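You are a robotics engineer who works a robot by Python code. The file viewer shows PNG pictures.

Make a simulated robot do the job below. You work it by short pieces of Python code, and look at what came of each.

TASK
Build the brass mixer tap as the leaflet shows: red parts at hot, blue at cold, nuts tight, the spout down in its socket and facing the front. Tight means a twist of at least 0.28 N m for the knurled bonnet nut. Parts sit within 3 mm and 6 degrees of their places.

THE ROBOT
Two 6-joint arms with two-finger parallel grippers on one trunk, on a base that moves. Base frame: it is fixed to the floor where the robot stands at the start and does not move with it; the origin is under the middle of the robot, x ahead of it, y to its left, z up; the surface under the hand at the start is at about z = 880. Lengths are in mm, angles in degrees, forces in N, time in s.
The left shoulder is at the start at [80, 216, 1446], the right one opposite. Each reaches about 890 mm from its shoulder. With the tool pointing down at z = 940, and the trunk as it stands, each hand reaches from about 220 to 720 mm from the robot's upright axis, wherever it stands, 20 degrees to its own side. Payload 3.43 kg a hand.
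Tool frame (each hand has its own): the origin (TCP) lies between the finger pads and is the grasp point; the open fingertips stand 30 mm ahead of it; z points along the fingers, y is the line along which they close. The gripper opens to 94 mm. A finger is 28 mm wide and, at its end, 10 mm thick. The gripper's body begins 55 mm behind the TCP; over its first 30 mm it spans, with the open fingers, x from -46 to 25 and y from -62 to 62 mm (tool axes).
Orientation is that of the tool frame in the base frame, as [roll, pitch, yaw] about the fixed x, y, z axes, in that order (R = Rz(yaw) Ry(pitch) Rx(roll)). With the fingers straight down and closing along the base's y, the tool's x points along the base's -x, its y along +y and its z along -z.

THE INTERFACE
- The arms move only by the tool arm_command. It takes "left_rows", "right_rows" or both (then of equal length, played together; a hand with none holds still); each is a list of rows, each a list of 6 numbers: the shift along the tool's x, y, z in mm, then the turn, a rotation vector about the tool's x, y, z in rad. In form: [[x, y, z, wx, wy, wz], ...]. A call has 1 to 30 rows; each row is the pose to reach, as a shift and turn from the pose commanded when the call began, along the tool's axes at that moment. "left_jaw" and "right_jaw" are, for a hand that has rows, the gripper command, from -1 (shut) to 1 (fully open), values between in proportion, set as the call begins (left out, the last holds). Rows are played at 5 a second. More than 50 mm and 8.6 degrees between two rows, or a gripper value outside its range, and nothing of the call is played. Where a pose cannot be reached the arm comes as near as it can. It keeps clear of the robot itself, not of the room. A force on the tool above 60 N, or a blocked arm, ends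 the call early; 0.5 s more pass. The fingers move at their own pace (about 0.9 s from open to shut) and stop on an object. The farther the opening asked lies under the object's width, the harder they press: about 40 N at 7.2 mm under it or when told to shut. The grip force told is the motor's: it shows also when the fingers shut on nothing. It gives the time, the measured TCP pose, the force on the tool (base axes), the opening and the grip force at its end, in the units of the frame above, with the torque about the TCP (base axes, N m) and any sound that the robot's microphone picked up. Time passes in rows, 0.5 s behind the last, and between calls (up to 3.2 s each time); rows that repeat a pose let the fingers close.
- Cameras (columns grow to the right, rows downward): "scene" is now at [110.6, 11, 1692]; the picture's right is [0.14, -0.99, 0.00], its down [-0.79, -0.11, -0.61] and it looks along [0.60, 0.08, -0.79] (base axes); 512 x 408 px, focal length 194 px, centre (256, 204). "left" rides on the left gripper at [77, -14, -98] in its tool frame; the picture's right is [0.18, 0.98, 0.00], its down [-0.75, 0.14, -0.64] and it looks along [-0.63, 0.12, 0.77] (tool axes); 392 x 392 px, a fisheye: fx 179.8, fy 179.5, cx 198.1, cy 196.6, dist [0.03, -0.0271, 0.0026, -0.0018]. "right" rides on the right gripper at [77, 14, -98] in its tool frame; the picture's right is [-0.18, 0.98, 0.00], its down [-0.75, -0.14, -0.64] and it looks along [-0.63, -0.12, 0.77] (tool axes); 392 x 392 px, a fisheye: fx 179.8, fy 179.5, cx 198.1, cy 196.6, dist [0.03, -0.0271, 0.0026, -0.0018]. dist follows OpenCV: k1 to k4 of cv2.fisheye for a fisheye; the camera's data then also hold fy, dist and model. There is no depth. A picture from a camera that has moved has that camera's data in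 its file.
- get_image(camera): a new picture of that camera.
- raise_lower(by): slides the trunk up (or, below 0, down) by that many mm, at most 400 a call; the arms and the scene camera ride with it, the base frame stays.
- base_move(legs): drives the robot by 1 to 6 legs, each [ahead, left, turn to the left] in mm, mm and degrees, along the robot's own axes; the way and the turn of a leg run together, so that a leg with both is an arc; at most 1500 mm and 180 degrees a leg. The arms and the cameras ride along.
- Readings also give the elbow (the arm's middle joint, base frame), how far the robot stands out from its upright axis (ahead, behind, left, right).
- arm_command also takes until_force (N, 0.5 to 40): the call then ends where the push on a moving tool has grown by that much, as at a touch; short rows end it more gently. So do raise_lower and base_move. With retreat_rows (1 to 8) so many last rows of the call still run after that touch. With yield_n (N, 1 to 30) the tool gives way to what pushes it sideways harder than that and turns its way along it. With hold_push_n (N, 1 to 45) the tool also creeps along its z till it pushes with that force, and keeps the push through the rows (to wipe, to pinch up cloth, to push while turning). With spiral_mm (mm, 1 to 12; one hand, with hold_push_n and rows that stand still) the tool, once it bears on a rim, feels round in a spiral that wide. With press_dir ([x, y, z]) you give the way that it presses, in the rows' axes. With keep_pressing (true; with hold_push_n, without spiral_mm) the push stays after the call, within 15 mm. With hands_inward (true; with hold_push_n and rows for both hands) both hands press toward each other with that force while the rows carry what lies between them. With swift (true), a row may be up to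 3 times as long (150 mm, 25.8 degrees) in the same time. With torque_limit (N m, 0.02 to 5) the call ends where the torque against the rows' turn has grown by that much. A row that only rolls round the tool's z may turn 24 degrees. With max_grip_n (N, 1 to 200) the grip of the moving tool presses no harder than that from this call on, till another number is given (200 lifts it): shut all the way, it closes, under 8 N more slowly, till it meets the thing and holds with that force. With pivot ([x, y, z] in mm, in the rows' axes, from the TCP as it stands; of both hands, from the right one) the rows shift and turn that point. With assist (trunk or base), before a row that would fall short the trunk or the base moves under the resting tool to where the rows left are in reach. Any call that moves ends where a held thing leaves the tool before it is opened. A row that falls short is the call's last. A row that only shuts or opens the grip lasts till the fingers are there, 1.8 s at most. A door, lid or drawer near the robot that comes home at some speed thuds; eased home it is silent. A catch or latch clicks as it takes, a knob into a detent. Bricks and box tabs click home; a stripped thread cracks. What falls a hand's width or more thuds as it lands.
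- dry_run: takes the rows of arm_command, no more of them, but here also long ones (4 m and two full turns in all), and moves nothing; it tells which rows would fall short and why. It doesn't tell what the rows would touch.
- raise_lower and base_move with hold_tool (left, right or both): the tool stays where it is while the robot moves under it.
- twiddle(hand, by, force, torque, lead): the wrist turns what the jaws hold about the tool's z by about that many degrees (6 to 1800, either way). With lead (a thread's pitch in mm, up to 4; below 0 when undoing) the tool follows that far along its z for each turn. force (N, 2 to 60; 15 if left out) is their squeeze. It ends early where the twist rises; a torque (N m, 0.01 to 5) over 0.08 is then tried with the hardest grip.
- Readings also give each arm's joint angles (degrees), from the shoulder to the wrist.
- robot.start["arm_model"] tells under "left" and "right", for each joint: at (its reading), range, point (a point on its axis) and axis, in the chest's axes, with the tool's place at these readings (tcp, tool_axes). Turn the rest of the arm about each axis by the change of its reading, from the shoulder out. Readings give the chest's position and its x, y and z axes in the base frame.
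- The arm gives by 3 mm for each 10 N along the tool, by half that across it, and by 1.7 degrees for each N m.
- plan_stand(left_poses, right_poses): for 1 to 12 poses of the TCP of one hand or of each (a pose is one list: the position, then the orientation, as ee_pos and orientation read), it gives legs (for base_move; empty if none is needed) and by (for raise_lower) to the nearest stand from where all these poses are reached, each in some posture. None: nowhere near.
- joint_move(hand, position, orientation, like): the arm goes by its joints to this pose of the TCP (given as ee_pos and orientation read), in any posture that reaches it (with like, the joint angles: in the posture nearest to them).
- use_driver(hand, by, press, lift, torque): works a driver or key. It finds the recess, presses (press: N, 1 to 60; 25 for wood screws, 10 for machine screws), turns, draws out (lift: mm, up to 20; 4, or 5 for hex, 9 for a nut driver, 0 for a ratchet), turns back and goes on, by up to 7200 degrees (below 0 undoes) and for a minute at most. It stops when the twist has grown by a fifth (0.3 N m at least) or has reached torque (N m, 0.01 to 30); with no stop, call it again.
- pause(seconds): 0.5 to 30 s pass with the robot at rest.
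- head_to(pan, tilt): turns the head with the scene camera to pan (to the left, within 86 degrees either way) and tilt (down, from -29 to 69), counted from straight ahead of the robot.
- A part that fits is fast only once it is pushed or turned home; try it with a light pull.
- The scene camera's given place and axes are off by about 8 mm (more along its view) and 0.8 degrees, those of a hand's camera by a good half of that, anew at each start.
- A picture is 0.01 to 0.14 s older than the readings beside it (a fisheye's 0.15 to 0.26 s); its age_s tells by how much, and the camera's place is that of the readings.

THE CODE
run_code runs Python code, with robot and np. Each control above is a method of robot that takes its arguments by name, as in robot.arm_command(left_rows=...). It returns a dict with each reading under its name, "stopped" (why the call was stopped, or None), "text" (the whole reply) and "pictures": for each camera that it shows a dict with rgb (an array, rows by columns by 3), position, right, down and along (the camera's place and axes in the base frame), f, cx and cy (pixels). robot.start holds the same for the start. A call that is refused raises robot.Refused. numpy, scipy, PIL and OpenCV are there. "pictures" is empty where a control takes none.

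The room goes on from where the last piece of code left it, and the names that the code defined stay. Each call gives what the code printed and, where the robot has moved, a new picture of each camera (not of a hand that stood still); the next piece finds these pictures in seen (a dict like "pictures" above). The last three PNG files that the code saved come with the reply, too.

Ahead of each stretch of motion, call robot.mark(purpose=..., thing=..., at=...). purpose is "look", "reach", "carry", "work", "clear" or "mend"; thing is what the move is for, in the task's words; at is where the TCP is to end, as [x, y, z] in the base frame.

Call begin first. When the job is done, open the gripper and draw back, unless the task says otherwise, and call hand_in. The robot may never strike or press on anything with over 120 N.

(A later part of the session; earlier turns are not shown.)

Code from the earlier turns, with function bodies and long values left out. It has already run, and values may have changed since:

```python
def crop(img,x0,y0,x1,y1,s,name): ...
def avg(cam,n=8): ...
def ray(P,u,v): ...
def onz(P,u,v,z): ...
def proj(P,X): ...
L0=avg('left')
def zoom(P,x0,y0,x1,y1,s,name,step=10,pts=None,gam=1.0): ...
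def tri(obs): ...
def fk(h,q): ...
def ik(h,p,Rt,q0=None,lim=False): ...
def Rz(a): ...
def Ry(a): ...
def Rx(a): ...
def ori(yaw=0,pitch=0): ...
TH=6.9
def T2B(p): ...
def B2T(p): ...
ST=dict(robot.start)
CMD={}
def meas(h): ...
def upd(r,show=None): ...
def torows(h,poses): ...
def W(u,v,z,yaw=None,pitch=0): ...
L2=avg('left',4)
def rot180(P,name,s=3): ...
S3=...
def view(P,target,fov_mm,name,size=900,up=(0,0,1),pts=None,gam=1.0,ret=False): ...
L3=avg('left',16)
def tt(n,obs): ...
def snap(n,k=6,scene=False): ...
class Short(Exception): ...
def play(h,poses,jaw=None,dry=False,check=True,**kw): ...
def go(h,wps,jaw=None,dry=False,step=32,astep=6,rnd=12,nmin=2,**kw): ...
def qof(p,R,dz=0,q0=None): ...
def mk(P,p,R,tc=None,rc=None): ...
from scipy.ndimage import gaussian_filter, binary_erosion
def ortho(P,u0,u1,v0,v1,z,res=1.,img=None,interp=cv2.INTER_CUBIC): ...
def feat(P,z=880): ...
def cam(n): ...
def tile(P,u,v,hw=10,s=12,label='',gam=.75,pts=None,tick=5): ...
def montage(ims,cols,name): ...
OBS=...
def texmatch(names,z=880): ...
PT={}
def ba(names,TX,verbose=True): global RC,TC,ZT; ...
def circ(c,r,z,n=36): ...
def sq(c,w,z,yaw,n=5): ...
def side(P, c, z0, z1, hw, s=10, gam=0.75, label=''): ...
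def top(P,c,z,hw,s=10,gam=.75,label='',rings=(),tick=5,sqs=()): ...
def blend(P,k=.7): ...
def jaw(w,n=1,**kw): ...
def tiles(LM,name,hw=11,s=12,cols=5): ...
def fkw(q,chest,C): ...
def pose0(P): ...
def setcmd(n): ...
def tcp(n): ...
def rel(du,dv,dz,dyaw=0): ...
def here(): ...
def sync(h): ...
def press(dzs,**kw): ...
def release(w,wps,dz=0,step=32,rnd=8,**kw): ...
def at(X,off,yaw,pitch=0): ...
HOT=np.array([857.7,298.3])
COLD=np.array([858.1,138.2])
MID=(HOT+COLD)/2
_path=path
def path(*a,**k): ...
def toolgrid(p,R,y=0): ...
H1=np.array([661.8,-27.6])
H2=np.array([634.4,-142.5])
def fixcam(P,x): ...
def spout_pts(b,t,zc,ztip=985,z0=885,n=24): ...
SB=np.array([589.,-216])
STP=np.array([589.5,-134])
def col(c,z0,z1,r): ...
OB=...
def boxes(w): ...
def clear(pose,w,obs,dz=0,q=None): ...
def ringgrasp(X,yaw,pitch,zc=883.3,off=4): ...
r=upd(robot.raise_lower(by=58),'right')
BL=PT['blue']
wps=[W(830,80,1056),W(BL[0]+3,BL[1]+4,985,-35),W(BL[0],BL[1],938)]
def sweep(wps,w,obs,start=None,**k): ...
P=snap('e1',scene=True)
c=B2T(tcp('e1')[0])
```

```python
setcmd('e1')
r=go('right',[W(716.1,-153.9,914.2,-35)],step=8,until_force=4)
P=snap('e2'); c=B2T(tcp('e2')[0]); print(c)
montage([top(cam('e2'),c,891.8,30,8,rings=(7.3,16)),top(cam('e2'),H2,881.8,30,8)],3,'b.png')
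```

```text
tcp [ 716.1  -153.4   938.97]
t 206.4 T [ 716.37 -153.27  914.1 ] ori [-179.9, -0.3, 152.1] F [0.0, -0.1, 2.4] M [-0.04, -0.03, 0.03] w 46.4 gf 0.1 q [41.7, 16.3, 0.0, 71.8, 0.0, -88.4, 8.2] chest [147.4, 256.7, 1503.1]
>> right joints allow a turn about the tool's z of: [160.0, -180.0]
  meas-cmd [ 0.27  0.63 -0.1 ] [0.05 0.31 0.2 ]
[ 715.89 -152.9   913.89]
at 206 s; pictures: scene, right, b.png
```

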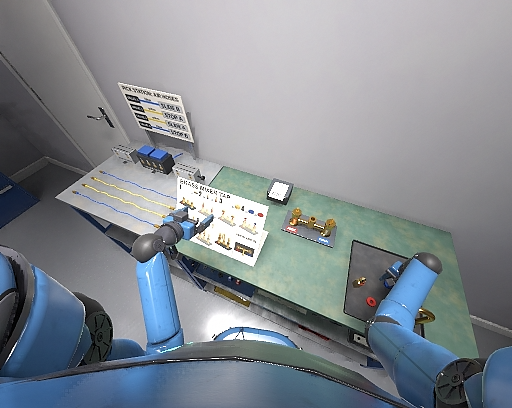

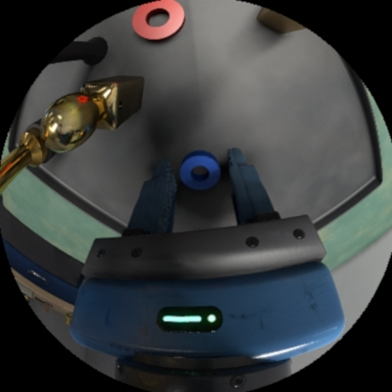

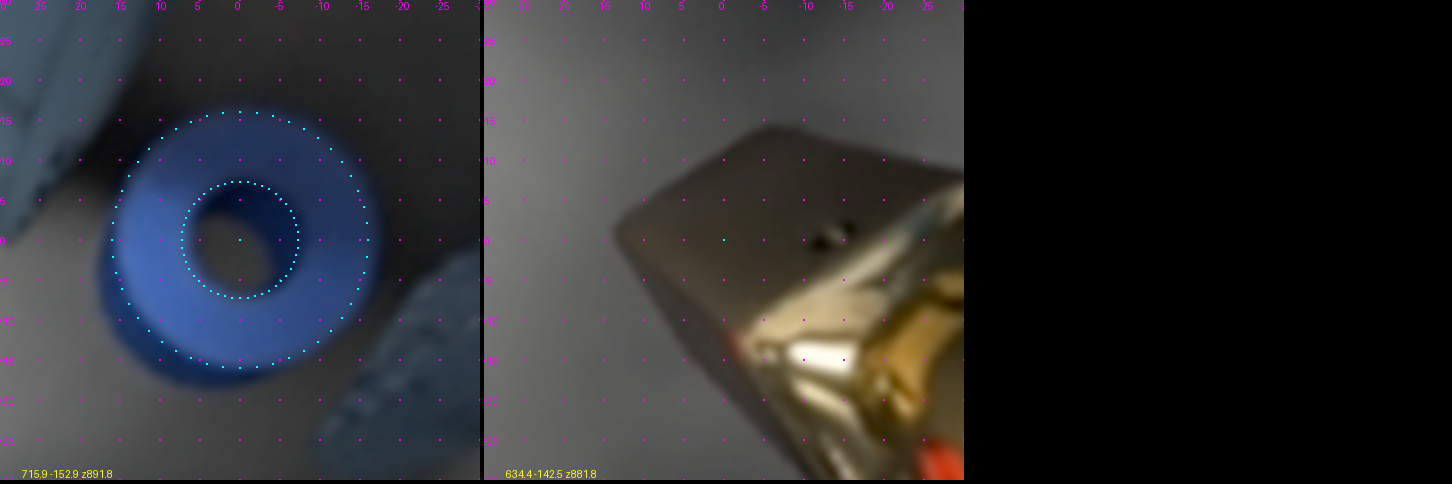

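```python
r=play('right',[rel(0,0,2)]*4,jaw=0,max_grip_n=22)
assert 27<ST['right_grip_width']<34
P=snap('e3'); p,R=tcp('e3'); RZ=B2T(p)[2]-891.8; print(B2T(p),RZ); setcmd('e3')
robot.mark(purpose='carry',thing='blue ring',at=T2B([858,138.2,1015]).tolist())
go('right',[W(718,-151,960),W(800,10,1030),W(845,110,1056),W(858,138.3,1053,-35)])
P=snap('e4'); p,R=tcp('e4'); b=B2T(p+R@[0,0,RZ]); print(B2T(p),b)
montage([top(cam('e4'),b,b[2],30,7,rings=(7.3,16)),top(cam('e4'),COLD,981.5,30,7,rings=(7,22)),top(cam('e4'),MID,968.3,30,7,rings=(9.5,17)),top(cam('e4'),HOT,981.5,30,7,rings=(7,22)),top(cam('e4'),HOT,1013,30,7)],3,'b.png')
```

```text
t 207.7 T [ 716.82 -153.73  916.3 ] ori [-179.9, -0.3, 152.1] F [0.0, 0.2, 0.8] M [0.0, -0.02, 0.01] w 31.1 gf 18.7 q [41.7, 16.3, 0.0, 72.1, 0.0, -88.7, 8.2] chest [147.9, 256.5, 1503.0]
>> right joints allow a turn about the tool's z of: [160.0, -180.0]
  meas-cmd [0.72 0.17 0.1 ] [0.05 0.31 0.2 ]
[ 716.   -153.26  915.26] 23.45889484705117
tcp [ 716.   -153.26  915.26]
t 210.8 T [ 859.13  137.38 1052.  ] ori [-179.9, -0.3, 152.1] F [-0.1, -0.5, -0.6] M [-0.03, 0.0, -0.01] w 31.1 gf 18.8 q [6.0, 34.6, 0.0, 67.6, 0.2, -102.4, 44.0] chest [148.0, 257.0, 1503.6]
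>> right joints allow a turn about the tool's z of: [120.0, -210.0]
  meas-cmd [ 1.13 -0.92 -1.  ] [0.05 0.31 0.2 ]
[ 858.42  138.31 1052.45] [ 858.3   138.37 1028.99]
at 211 s; pictures: scene, right, b.png
```

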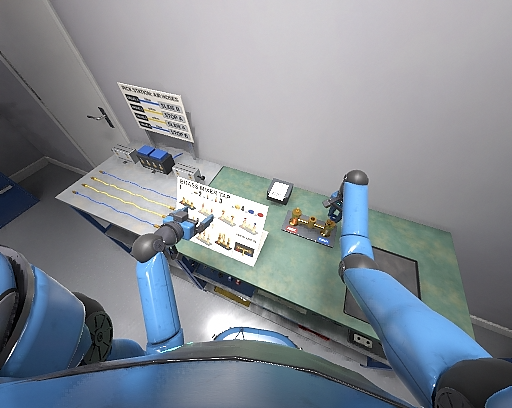

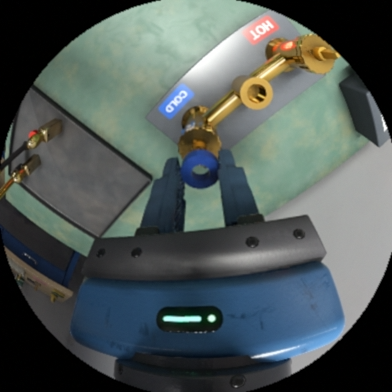

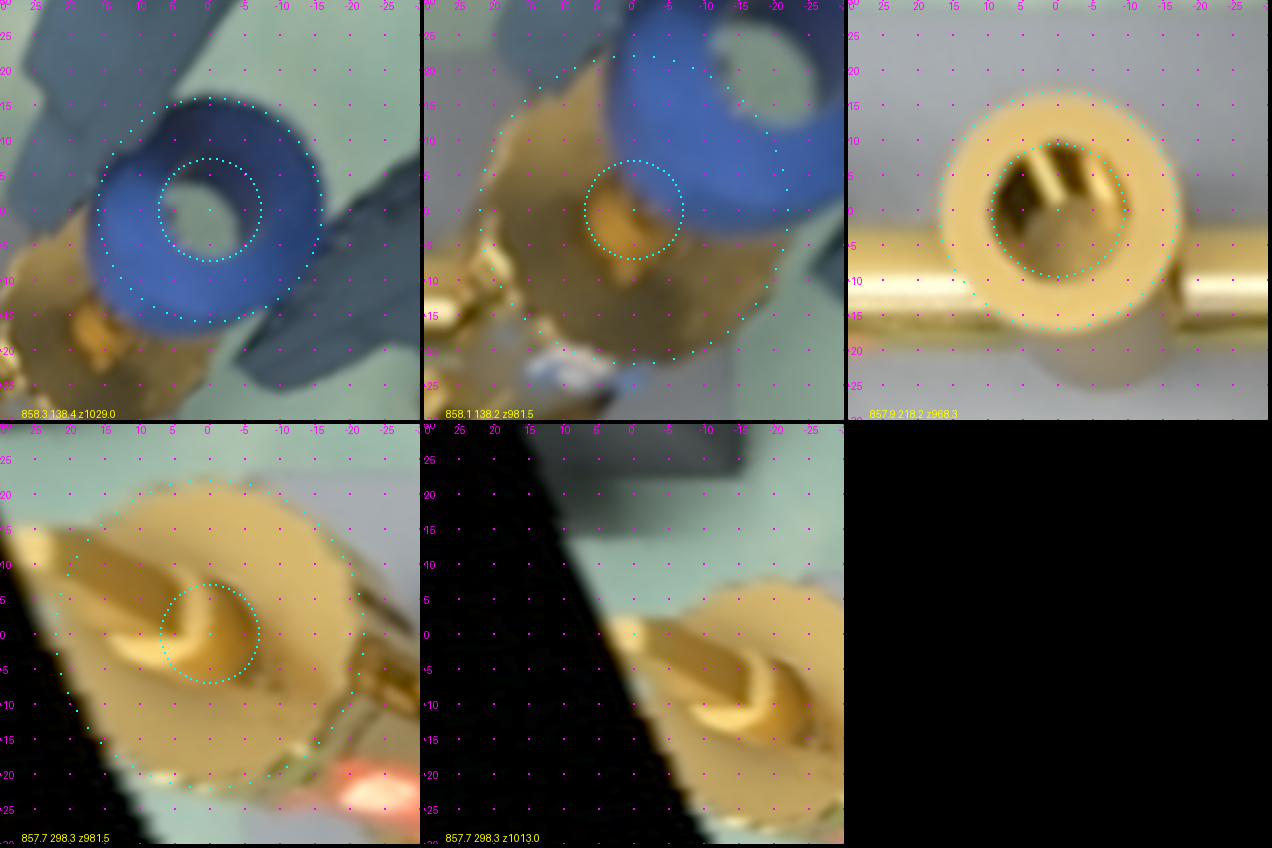

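```python
r=go('right',[rel(0,-.1,-42)],step=6,until_force=5)
P=snap('e5'); p,R=tcp('e5'); b=B2T(p+R@[0,0,RZ]); print(B2T(p),b)
montage([top(cam('e5'),b,b[2],30,9,rings=(7.3,16)),top(cam('e5'),COLD,981.5,30,9,rings=(7,22))],3,'b.png')
```

```text
STOPPED: stopped in row 9 (right hand): the force on the tool changed by as much as was asked; the commanded pose now lies on the row's line, as far along as the tool got
t 213.3 T [ 858.43  138.27 1015.1 ] ori [-179.9, -0.3, 152.1] F [-0.2, -0.1, 0.6] M [0.03, 0.0, 0.01] w 31.1 gf 18.8 q [6.0, 34.4, 0.0, 61.5, 0.2, -96.1, 44.0] chest [147.9, 257.1, 1503.6]
>> right joints allow a turn about the tool's z of: [120.0, -210.0]
>> stopped in row 9 (right hand): the force on the tool changed by as much as was asked; the commanded pose now lies on the row's line, as far along as the tool got
  meas-cmd [0.43 0.07 4.1 ] [0.05 0.31 0.2 ]
[ 858.52  138.61 1016.23] [858.4  138.66 992.77]
at 213 s; pictures: scene, right, b.png
```

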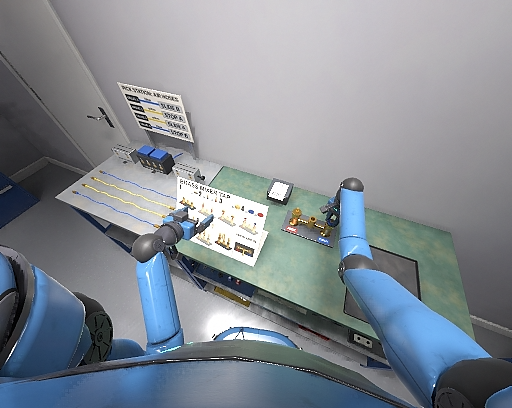

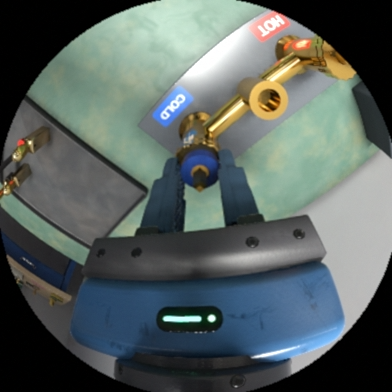

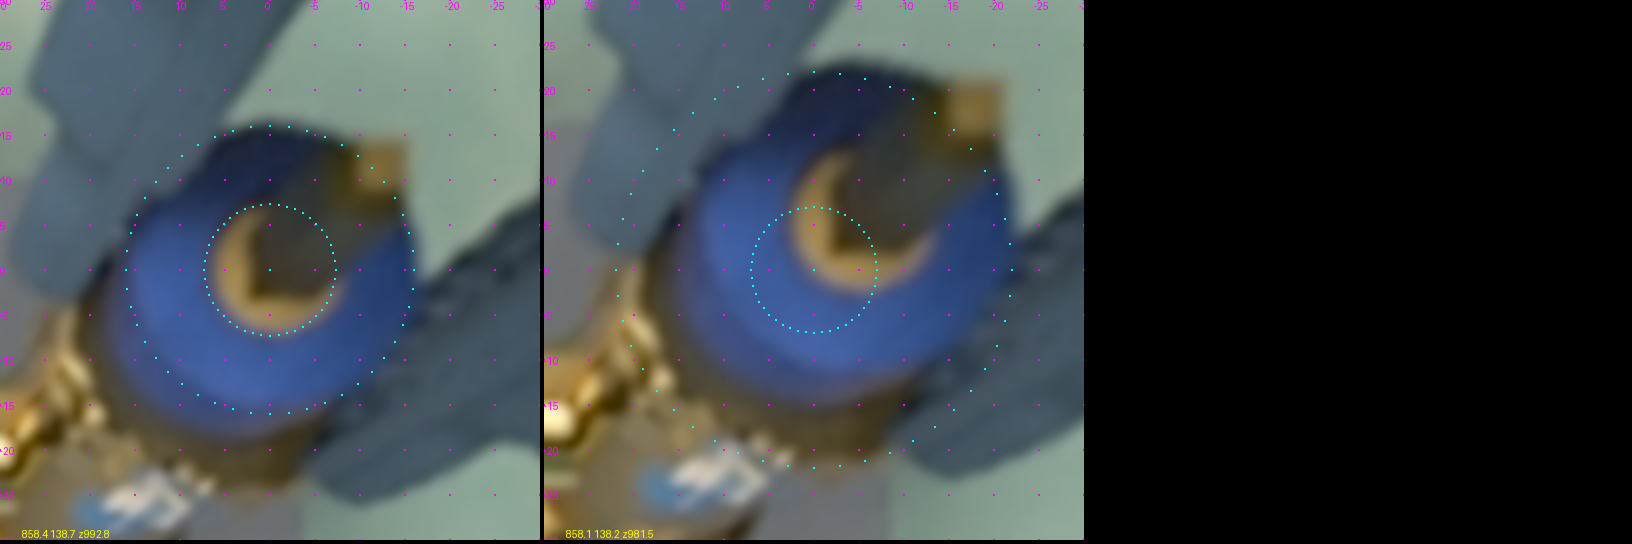

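```python
OBS['blue'].update(e1=(199.2,155.5)); 
montage([top(cam(n),STP,882,25,8,rings=(10,),label=n) for n in ('e1','e2')]+[side(cam(n),STP,875,975,25,4,label=n).resize((400,400)) for n in ('e1',)]+[top(cam(n),SB,z,25,8,rings=(16,),label=n) for n,z in (('e1',882),('e1',903),('r0',903))],3,'a.png')
OB['spout']=np.array([np.r_[p,8.5] for p in spout_pts(SB,STP,1013,966,n=40)]+col(SB,885,900,17)+col(STP,885,966,6.5))
OB['tap']=np.array(col(COLD,900,960,22)+col(COLD,960,1008,6)+col(HOT,900,960,22)+col(HOT,960,1008,6))
RD=PT['red']
for yaw,pitch in ((-100,20),(-95,20),(-95,18),(-100,22)):
    g=ringgrasp(RD,yaw,pitch,885.3); print(yaw,pitch,B2T(g[0]),clear(g,42,['spout','h1','h2']))
g=ringgrasp(RD,-100,20,885.3); G=B2T(g[0])
up=lambda g,dz:(g[0]+[0,0,dz],g[1])
wps=[W(820,70,1056),(T2B([G[0]+30,G[1]+10,1020]),g[1]),up(g,85),up(g,35)]
sweep(wps,42,['spout','h1','h2','tap'],start=W(858,138,1056,-35))
```

```text
-100 20 [616.53 -87.03 918.04] {'spout': (16, 1), 'h1': (14, 0), 'h2': (12, 8)}
-95 20 [616.38 -87.01 918.04] {'spout': (15, 1), 'h1': (11, 0), 'h2': (14, 8)}
-95 18 [616.28 -88.15 917.94] {'spout': (12, 1), 'h1': (14, 0), 'h2': (14, 8)}
-100 22 [616.73 -85.9  918.1 ] {'spout': (20, 1), 'h1': (11, 0), 'h2': (13, 8)}
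{'spout': ((16, 1), array([617., -87., 955.])), 'h1': ((31, 5), array([ 687.,  -43., 1028.])), 'h2': ((16, 8), array([617., -87., 953.])), 'tap': ((12, 8), array([ 846.,  116., 1056.]))}
at 213 s; pictures: a.png
```

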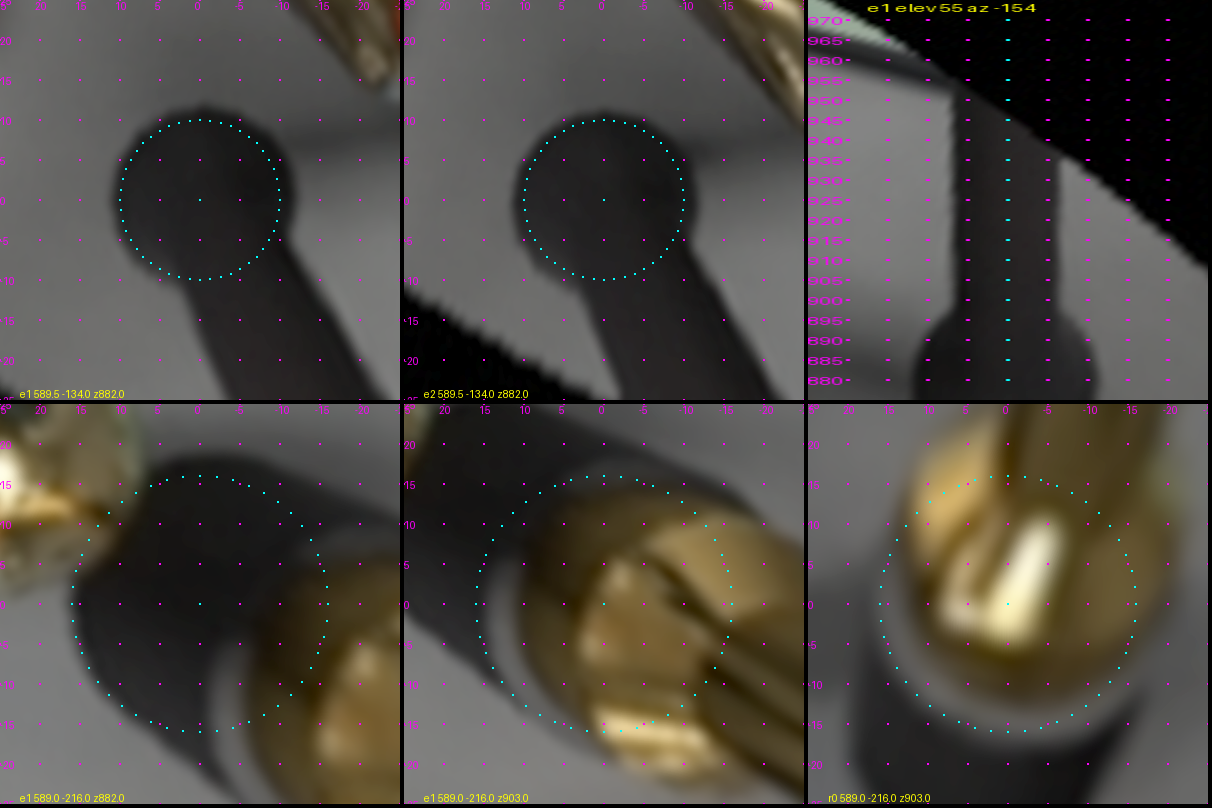

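```python
SB=np.array([589.5,-217.5]); STP=np.array([589.6,-134.2])
OB['spout']=np.array([np.r_[p,8.5] for p in spout_pts(SB,STP,1013,966,n=40)]+col(SB,885,900,17)+col(STP,885,966,6.5))
setcmd('e5')
robot.mark(purpose='clear',thing='blue ring',at=T2B([858,138,1056]).tolist())
release(42,[W(858.4,138.5,1056)],step=20)
robot.mark(purpose='reach',thing='red ring',at=g[0].tolist())
go('right',wps,rnd=10)
P=snap('f1',scene=True); c=B2T(tcp('f1')[0]); print(c)
montage([top(cam('f1'),RD,891.8,30,8,rings=(7.3,16)),top(cam('f1'),H2,881.8,30,8),top(cam('f1'),H1,881.8,30,8)],3,'b.png')
zoom(P,20,0,380,250,3,'a.png',20,gam=.75)
```

```text
tcp [ 858.52  138.61 1016.23]
t 215.5 T [ 858.38  138.68 1054.3 ] ori [-179.9, -0.3, 152.1] F [-0.2, 0.4, 0.4] M [0.03, 0.01, -0.03] w 42.0 gf 0.2 q [6.0, 34.7, 0.0, 68.0, 0.2, -102.9, 44.0] chest [148.2, 257.2, 1503.6]
>> right joints allow a turn about the tool's z of: [120.0, -210.0]
  meas-cmd [-0.02  0.18 -1.7 ] [-0.05  0.02  0.09]
t 219.5 T [616.36 -85.77 951.6 ] ori [179.5, 20.1, 86.6] F [0.5, 1.3, 0.1] M [-0.06, -0.02, -0.01] w 42.0 gf 0.1 q [27.0, -5.4, 0.0, 102.9, -20.3, -95.9, 85.8] chest [147.6, 257.1, 1503.6]
>> right joints allow a turn about the tool's z of: [80.0, -250.0]
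  meas-cmd [-0.17  1.26 -1.44] [-0.13 -0.46 -0.13]
[616.16 -86.14 952.05]
at 220 s; pictures: scene, right, b.png, a.png
```

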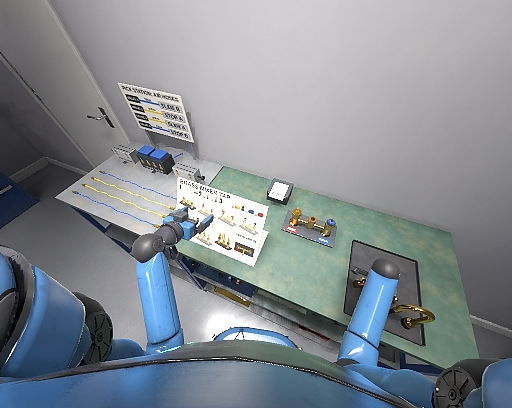

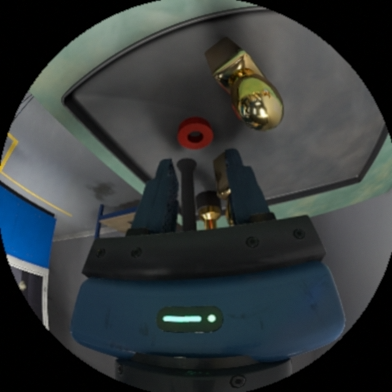

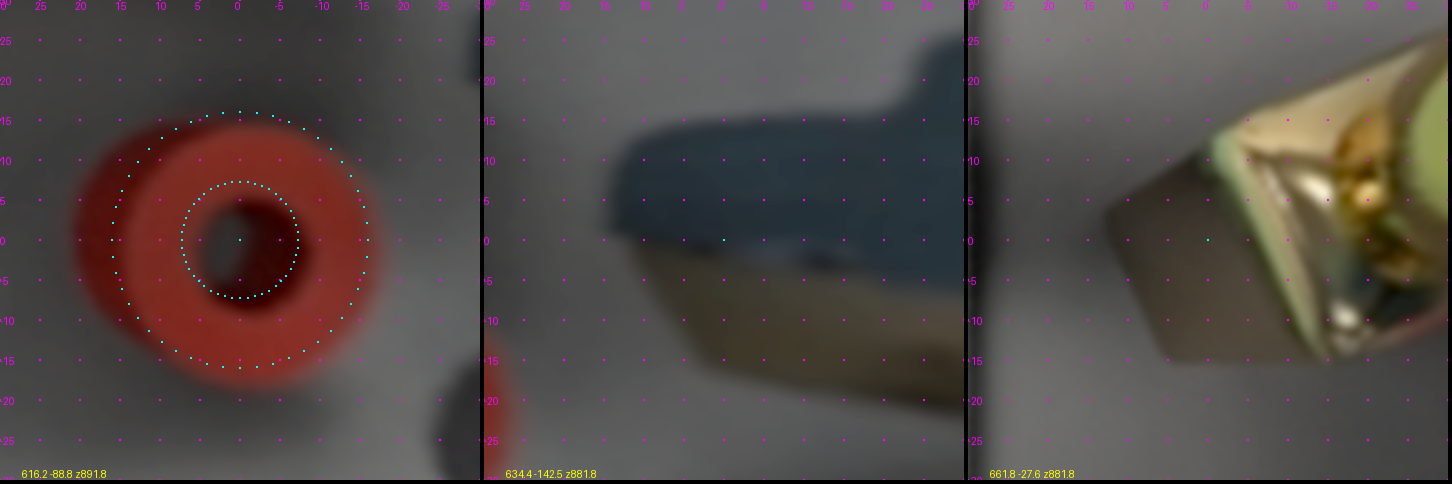

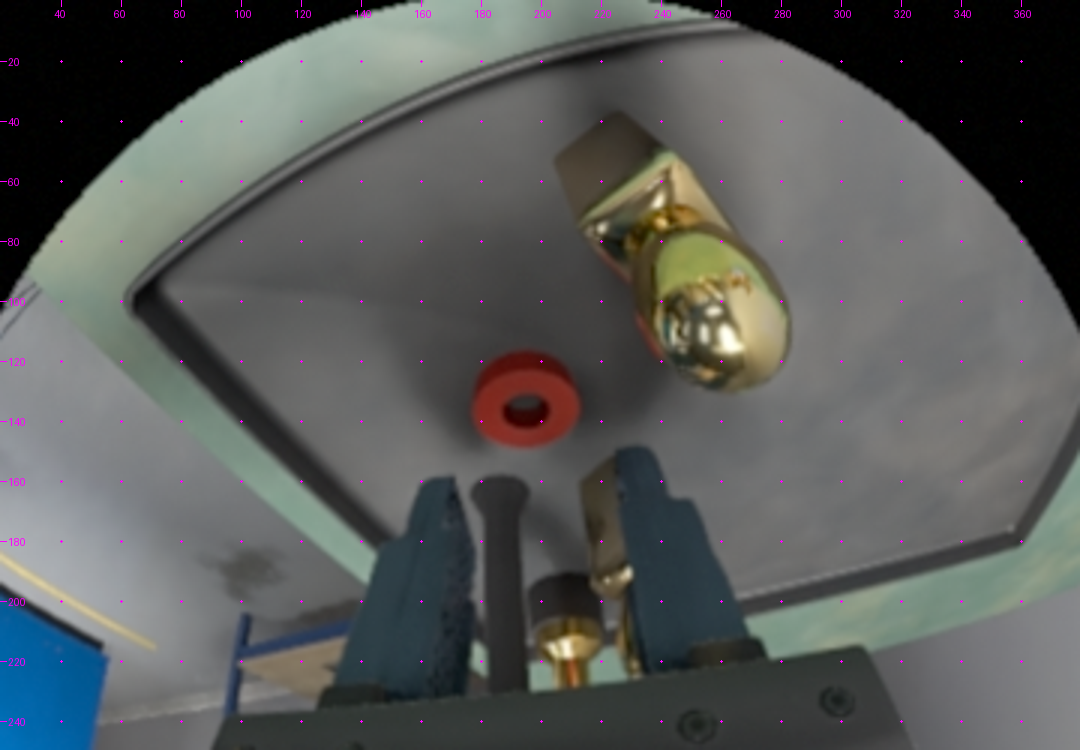

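```python
setcmd('f1')
g=ringgrasp([614.5,-90.3],-100,20,885.3)
r=go('right',[up(g,22),g],step=7,rnd=3,until_force=3)
P=snap('f2'); p,R=tcp('f2'); print(B2T(p),B2T(p+R@[13.3,0,30]))
montage([top(cam('f2'),[614.5,-90.3],891.8,30,8,rings=(7.3,16))],3,'b.png')
```

```text
tcp [616.16 -86.14 952.05]
t 221.5 T [614.66 -88.18 918.8 ] ori [-179.8, 20.0, 86.9] F [0.5, 0.6, -0.2] M [0.0, 0.0, 0.0] w 42.0 gf 0.0 q [27.4, -5.0, 0.0, 96.5, -20.1, -90.8, 87.3] chest [147.9, 257.1, 1503.6]
>> right joints allow a turn about the tool's z of: [80.0, -260.0]
  meas-cmd [-0.15  0.38  0.76] [ 0.01  0.19 -0.07]
[614.78 -88.02 918.66] [615.08 -85.84 885.91]
at 221 s; pictures: scene, right, b.png
```

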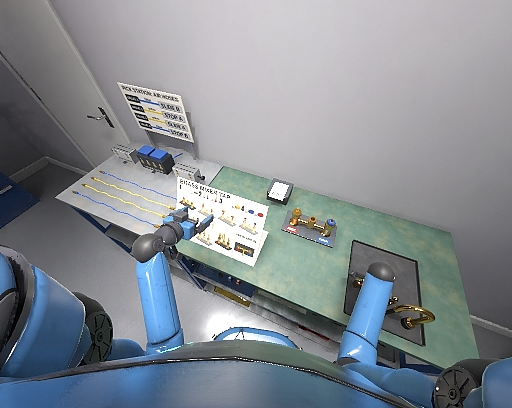

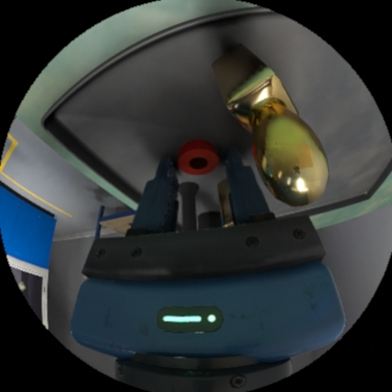

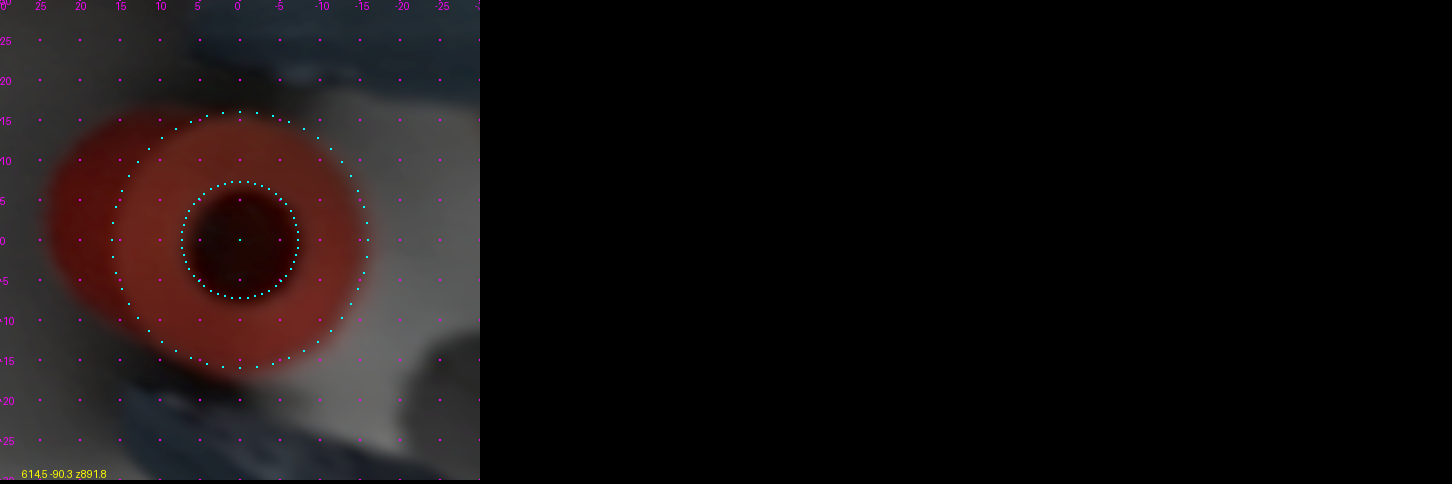

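```python
jaw(0)
assert 27<ST['right_grip_width']<34
P=snap('f3'); setcmd('f2'); p,R=tcp('f2'); OFF=R.T@(T2B([613.8,-90.9,891.8])-p); print(OFF); OFF[1]=0
Q=mk(P,p,R); im0=top(Q,B2T(p+R@OFF),891.8,30,7,rings=(7.3,16))
tg=at(np.r_[HOT,1030],OFF,0,20)
robot.mark(purpose='carry',thing='red ring',at=(tg[0]-[0,0,38]).tolist())
wps=[up(CMD['right'],88),(T2B([680,-40,1030]),ori(-85+TH,20)),(T2B([800,220,1060]),tg[1]),tg]
assert sweep(wps,32,['spout','h1','h2'])>9
go('right',wps,rnd=8)
P=snap('f4'); p,R=tcp('f4'); b=B2T(p+R@OFF); print(B2T(p),b)
montage([im0,top(cam('f4'),b,b[2],30,7,rings=(7.3,16)),top(cam('f4'),HOT,982,30,7,rings=(7,22)),top(cam('f4'),MID,968.3,30,7,rings=(9.5,17)),top(cam('f4'),COLD,992.5,30,7,rings=(7,16)),top(cam('f4'),HOT,992.5,30,7,rings=(6.5,),sqs=[(7.5,0)])],3,'b.png')
```

```text
t 222.9 T [614.63 -88.38 918.8 ] ori [-179.8, 20.0, 86.9] F [-0.5, 0.2, 0.1] M [0.01, 0.01, 0.03] w 30.0 gf 18.8 q [27.5, -5.0, 0.0, 96.5, -20.1, -90.8, 87.2] chest [147.9, 257.1, 1503.6]
>> right joints allow a turn about the tool's z of: [80.0, -260.0]
tcp [614.78 -88.02 918.66]
[ 6.39 -0.39 26.26]
{'spout': ((15, 1), array([615., -88., 921.])), 'h1': ((16, 0), array([615., -88., 921.])), 'h2': ((11, 8), array([615., -88., 921.]))}
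t 228.0 T [ 856.43  295.75 1058.3 ] ori [179.8, 20.2, -173.1] F [0.1, -0.4, -0.3] M [0.0, 0.03, 0.01] w 30.0 gf 19.3 q [-12.4, 30.5, 0.0, 73.2, -9.1, -85.6, 26.8] chest [148.2, 257.3, 1503.6]
>> right joints allow a turn about the tool's z of: [140.0, -200.0]
  meas-cmd [ 1.71 -2.55  1.44] [ 0.21 -0.18  0.07]
[ 855.76  296.66 1057.59] [ 858.85  296.73 1030.74]
at 228 s; pictures: scene, right, b.png
```

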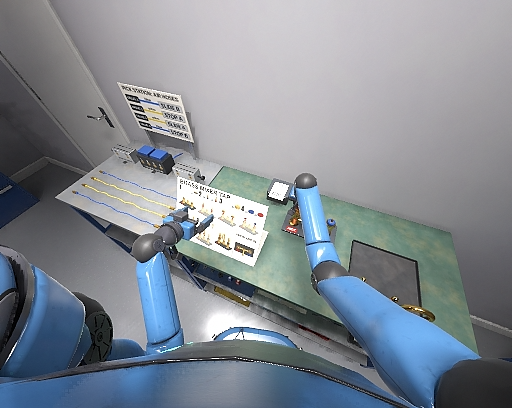

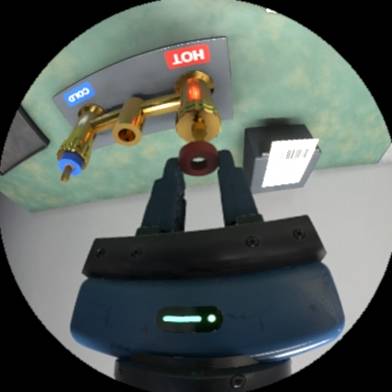

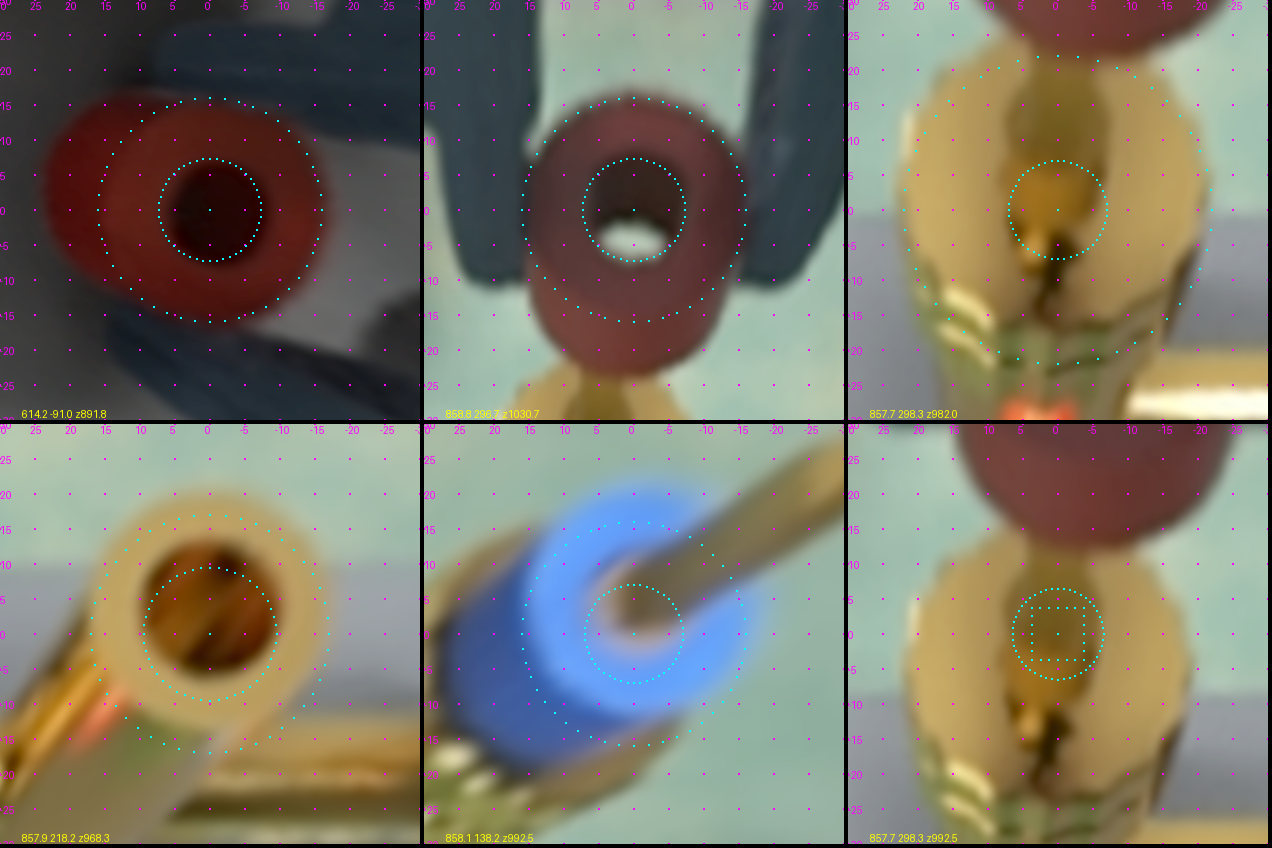

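```python
r=go('right',[rel(1,1.8,-4),rel(1,1.8,-20)],step=5,rnd=1,until_force=3)
P=snap('f5'); p,R=tcp('f5'); b=B2T(p+R@OFF); print(B2T(p),b)
montage([top(cam('f5'),b,b[2],30,7,rings=(7.3,16)),top(cam('f5'),HOT,982,30,7,rings=(7,22)),top(cam('f5'),MID,968.3,30,7,rings=(9.5,17)),top(cam('f5'),COLD,992.5,30,7,rings=(7,16)),top(cam('f5'),HOT,1013,30,7,sqs=[(5,0)]),top(cam('f5'),PT['ph'],890.6,30,7)],3,'b.png')
```

```text
t 229.5 T [ 858.1   298.67 1037.4 ] ori [179.8, 20.2, -173.1] F [0.3, 0.1, -0.4] M [-0.01, 0.02, 0.02] w 30.0 gf 19.1 q [-12.6, 30.5, 0.0, 69.5, -9.2, -82.1, 27.6] chest [148.0, 257.2, 1503.6]
>> right joints allow a turn about the tool's z of: [140.0, -200.0]
  meas-cmd [ 2.37 -1.43  0.54] [ 0.21 -0.18  0.07]
[ 856.47  299.05 1036.77] [ 859.53  299.12 1009.92]
at 230 s; pictures: scene, right, b.png
```

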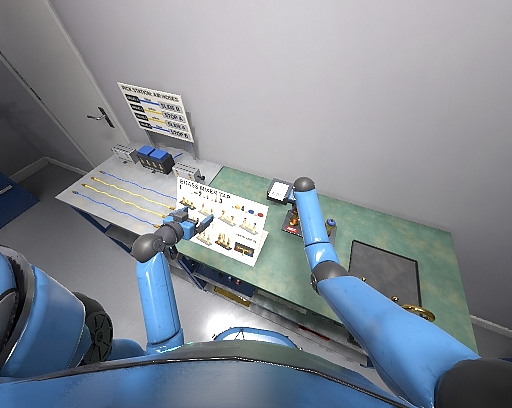

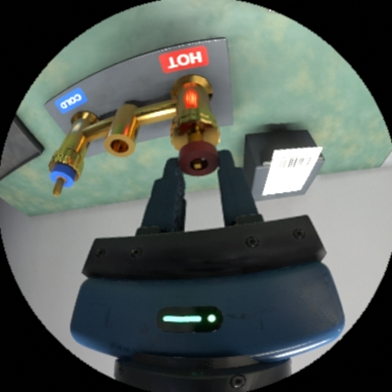

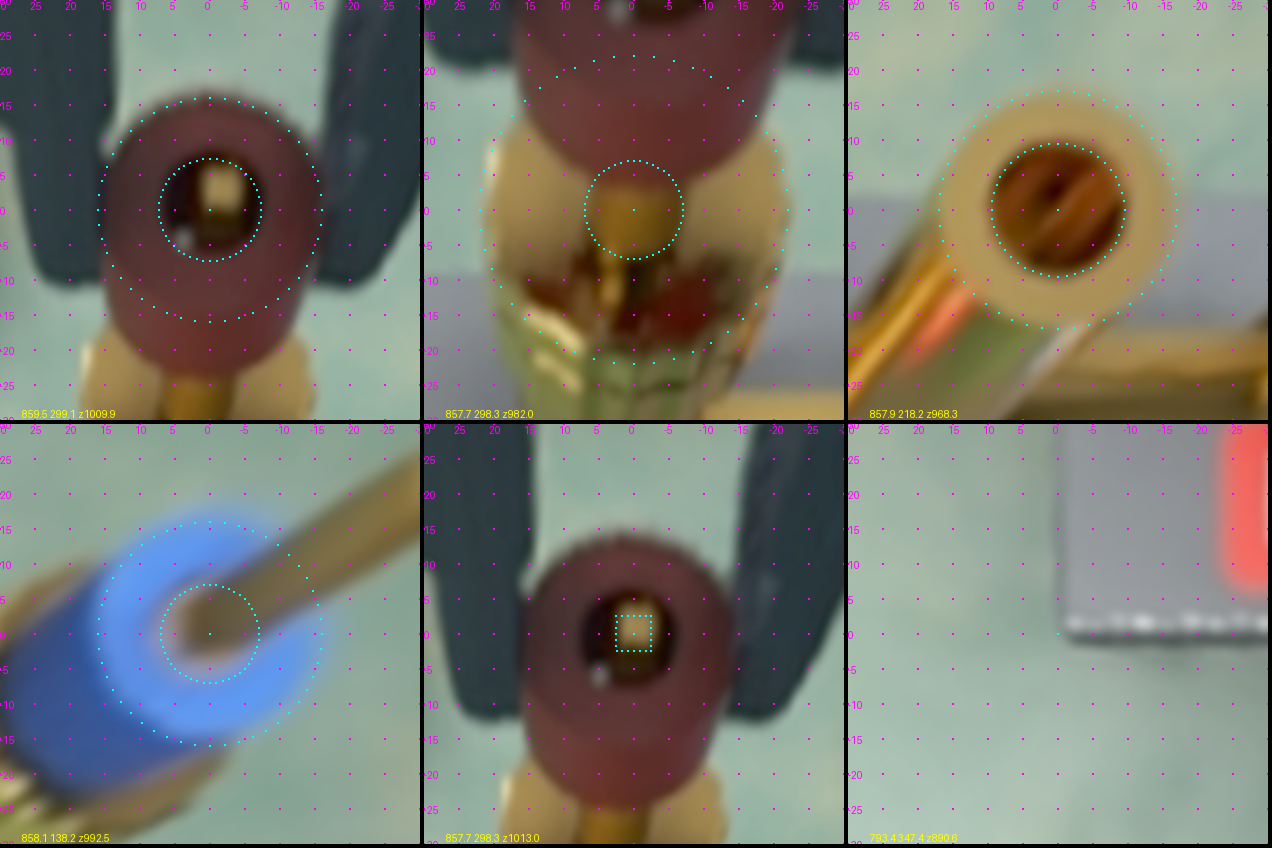

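```python
r=go('right',[rel(-1.6,-1,-2),rel(-1.6,-1,-22)],step=4.5,rnd=.5,until_force=4)
P=snap('f6'); p,R=tcp('f6'); b=B2T(p+R@OFF); print(B2T(p),b)
montage([top(cam('f6'),b,b[2],30,7,rings=(7.3,16)),top(cam('f6'),HOT,982,30,7,rings=(7,22)),top(cam('f6'),MID,968.3,30,7,rings=(9.5,17))],3,'b.png')
```

```text
STOPPED: stopped in row 7 (right hand): the force on the tool changed by as much as was asked; the commanded pose now lies on the row's line, as far along as the tool got
t 231.5 T [ 856.6   297.95 1018.8 ] ori [179.7, 20.2, -173.1] F [1.9, 0.9, -1.3] M [0.05, -0.07, 0.03] w 30.0 gf 18.8 q [-12.5, 30.0, 0.0, 67.2, -9.2, -79.1, 28.0] chest [150.2, 257.8, 1503.1]
>> right joints allow a turn about the tool's z of: [140.0, -200.0]
>> stopped in row 7 (right hand): the force on the tool changed by as much as was asked; the commanded pose now lies on the row's line, as far along as the tool got
  meas-cmd [ 2.48 -1.15  3.94] [ 0.3  -0.16  0.1 ]
[ 856.39  298.3  1018.63] [859.47 298.43 991.78]
at 231 s; pictures: scene, right, b.png
```

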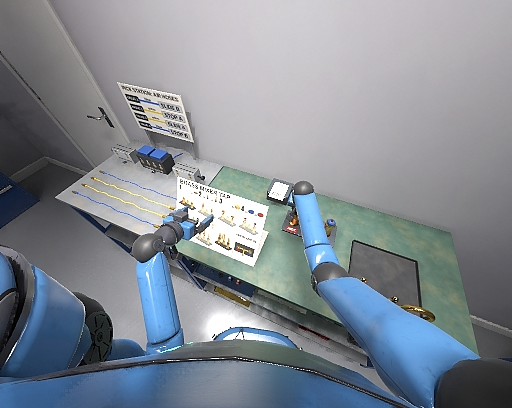

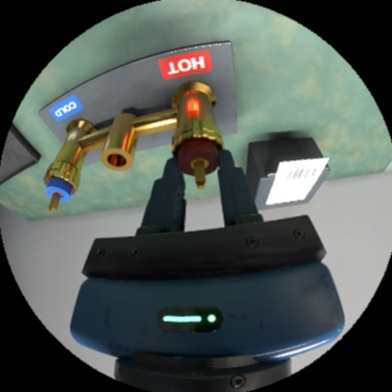

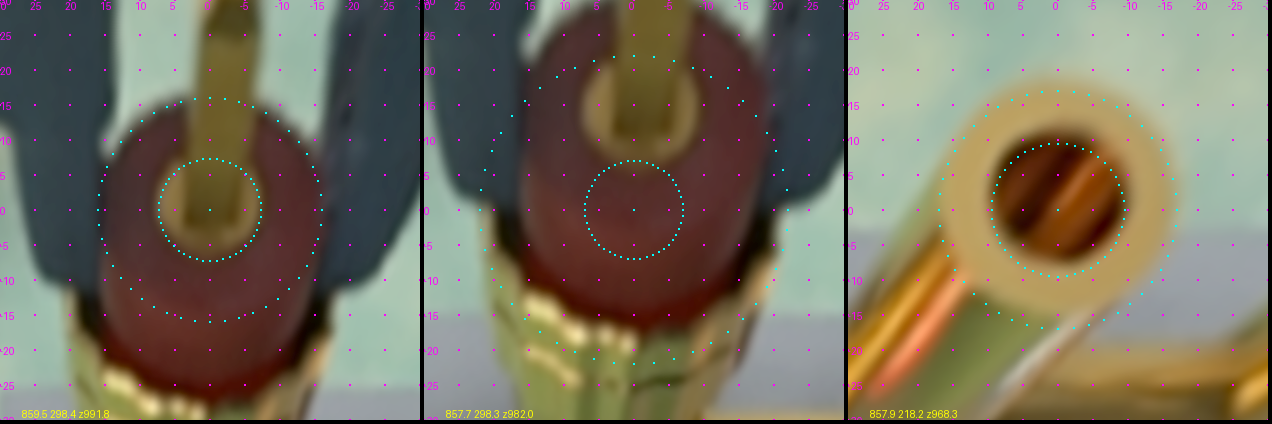

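```python
L4=avg('left',16)
def sharp(P,amt=1.5,sg=1.0):
    Q=dict(P); f=P['rgb'].astype(float); Q['rgb']=np.clip(f+amt*(f-gaussian_filter(f,(sg,sg,0))),0,255).astype(np.uint8); return Q
A=sharp(L3); Bq=sharp(L4)
ims=[tile(A,u,v,20,9,gam=1.3,tick=100).rotate(180) for u,v in ((144,31),(183,42),(237,32),(273,52),(288,102),(308,73),(105,25))]+[tile(Bq,u,v,20,9,gam=1.3,tick=100).rotate(180) for u,v in ((291,62),)]
montage(ims,4,'a.png')
montage([tile(sharp(L0),371,210,20,12,tick=100).rotate(180),tile(sharp(L2),131,86,20,12,tick=100).rotate(180),tile(S3,243,242,20,12,tick=100)],3,'b.png')
montage([side(cam(n),c,865,985,22,7,label=n) for n,c in (('e1',H2),('e2',H2),('e4',H2),('e4',H1),('f2',H1))],5,'c.png')
```

```text
at 231 s; pictures: a.png, b.png, c.png
```

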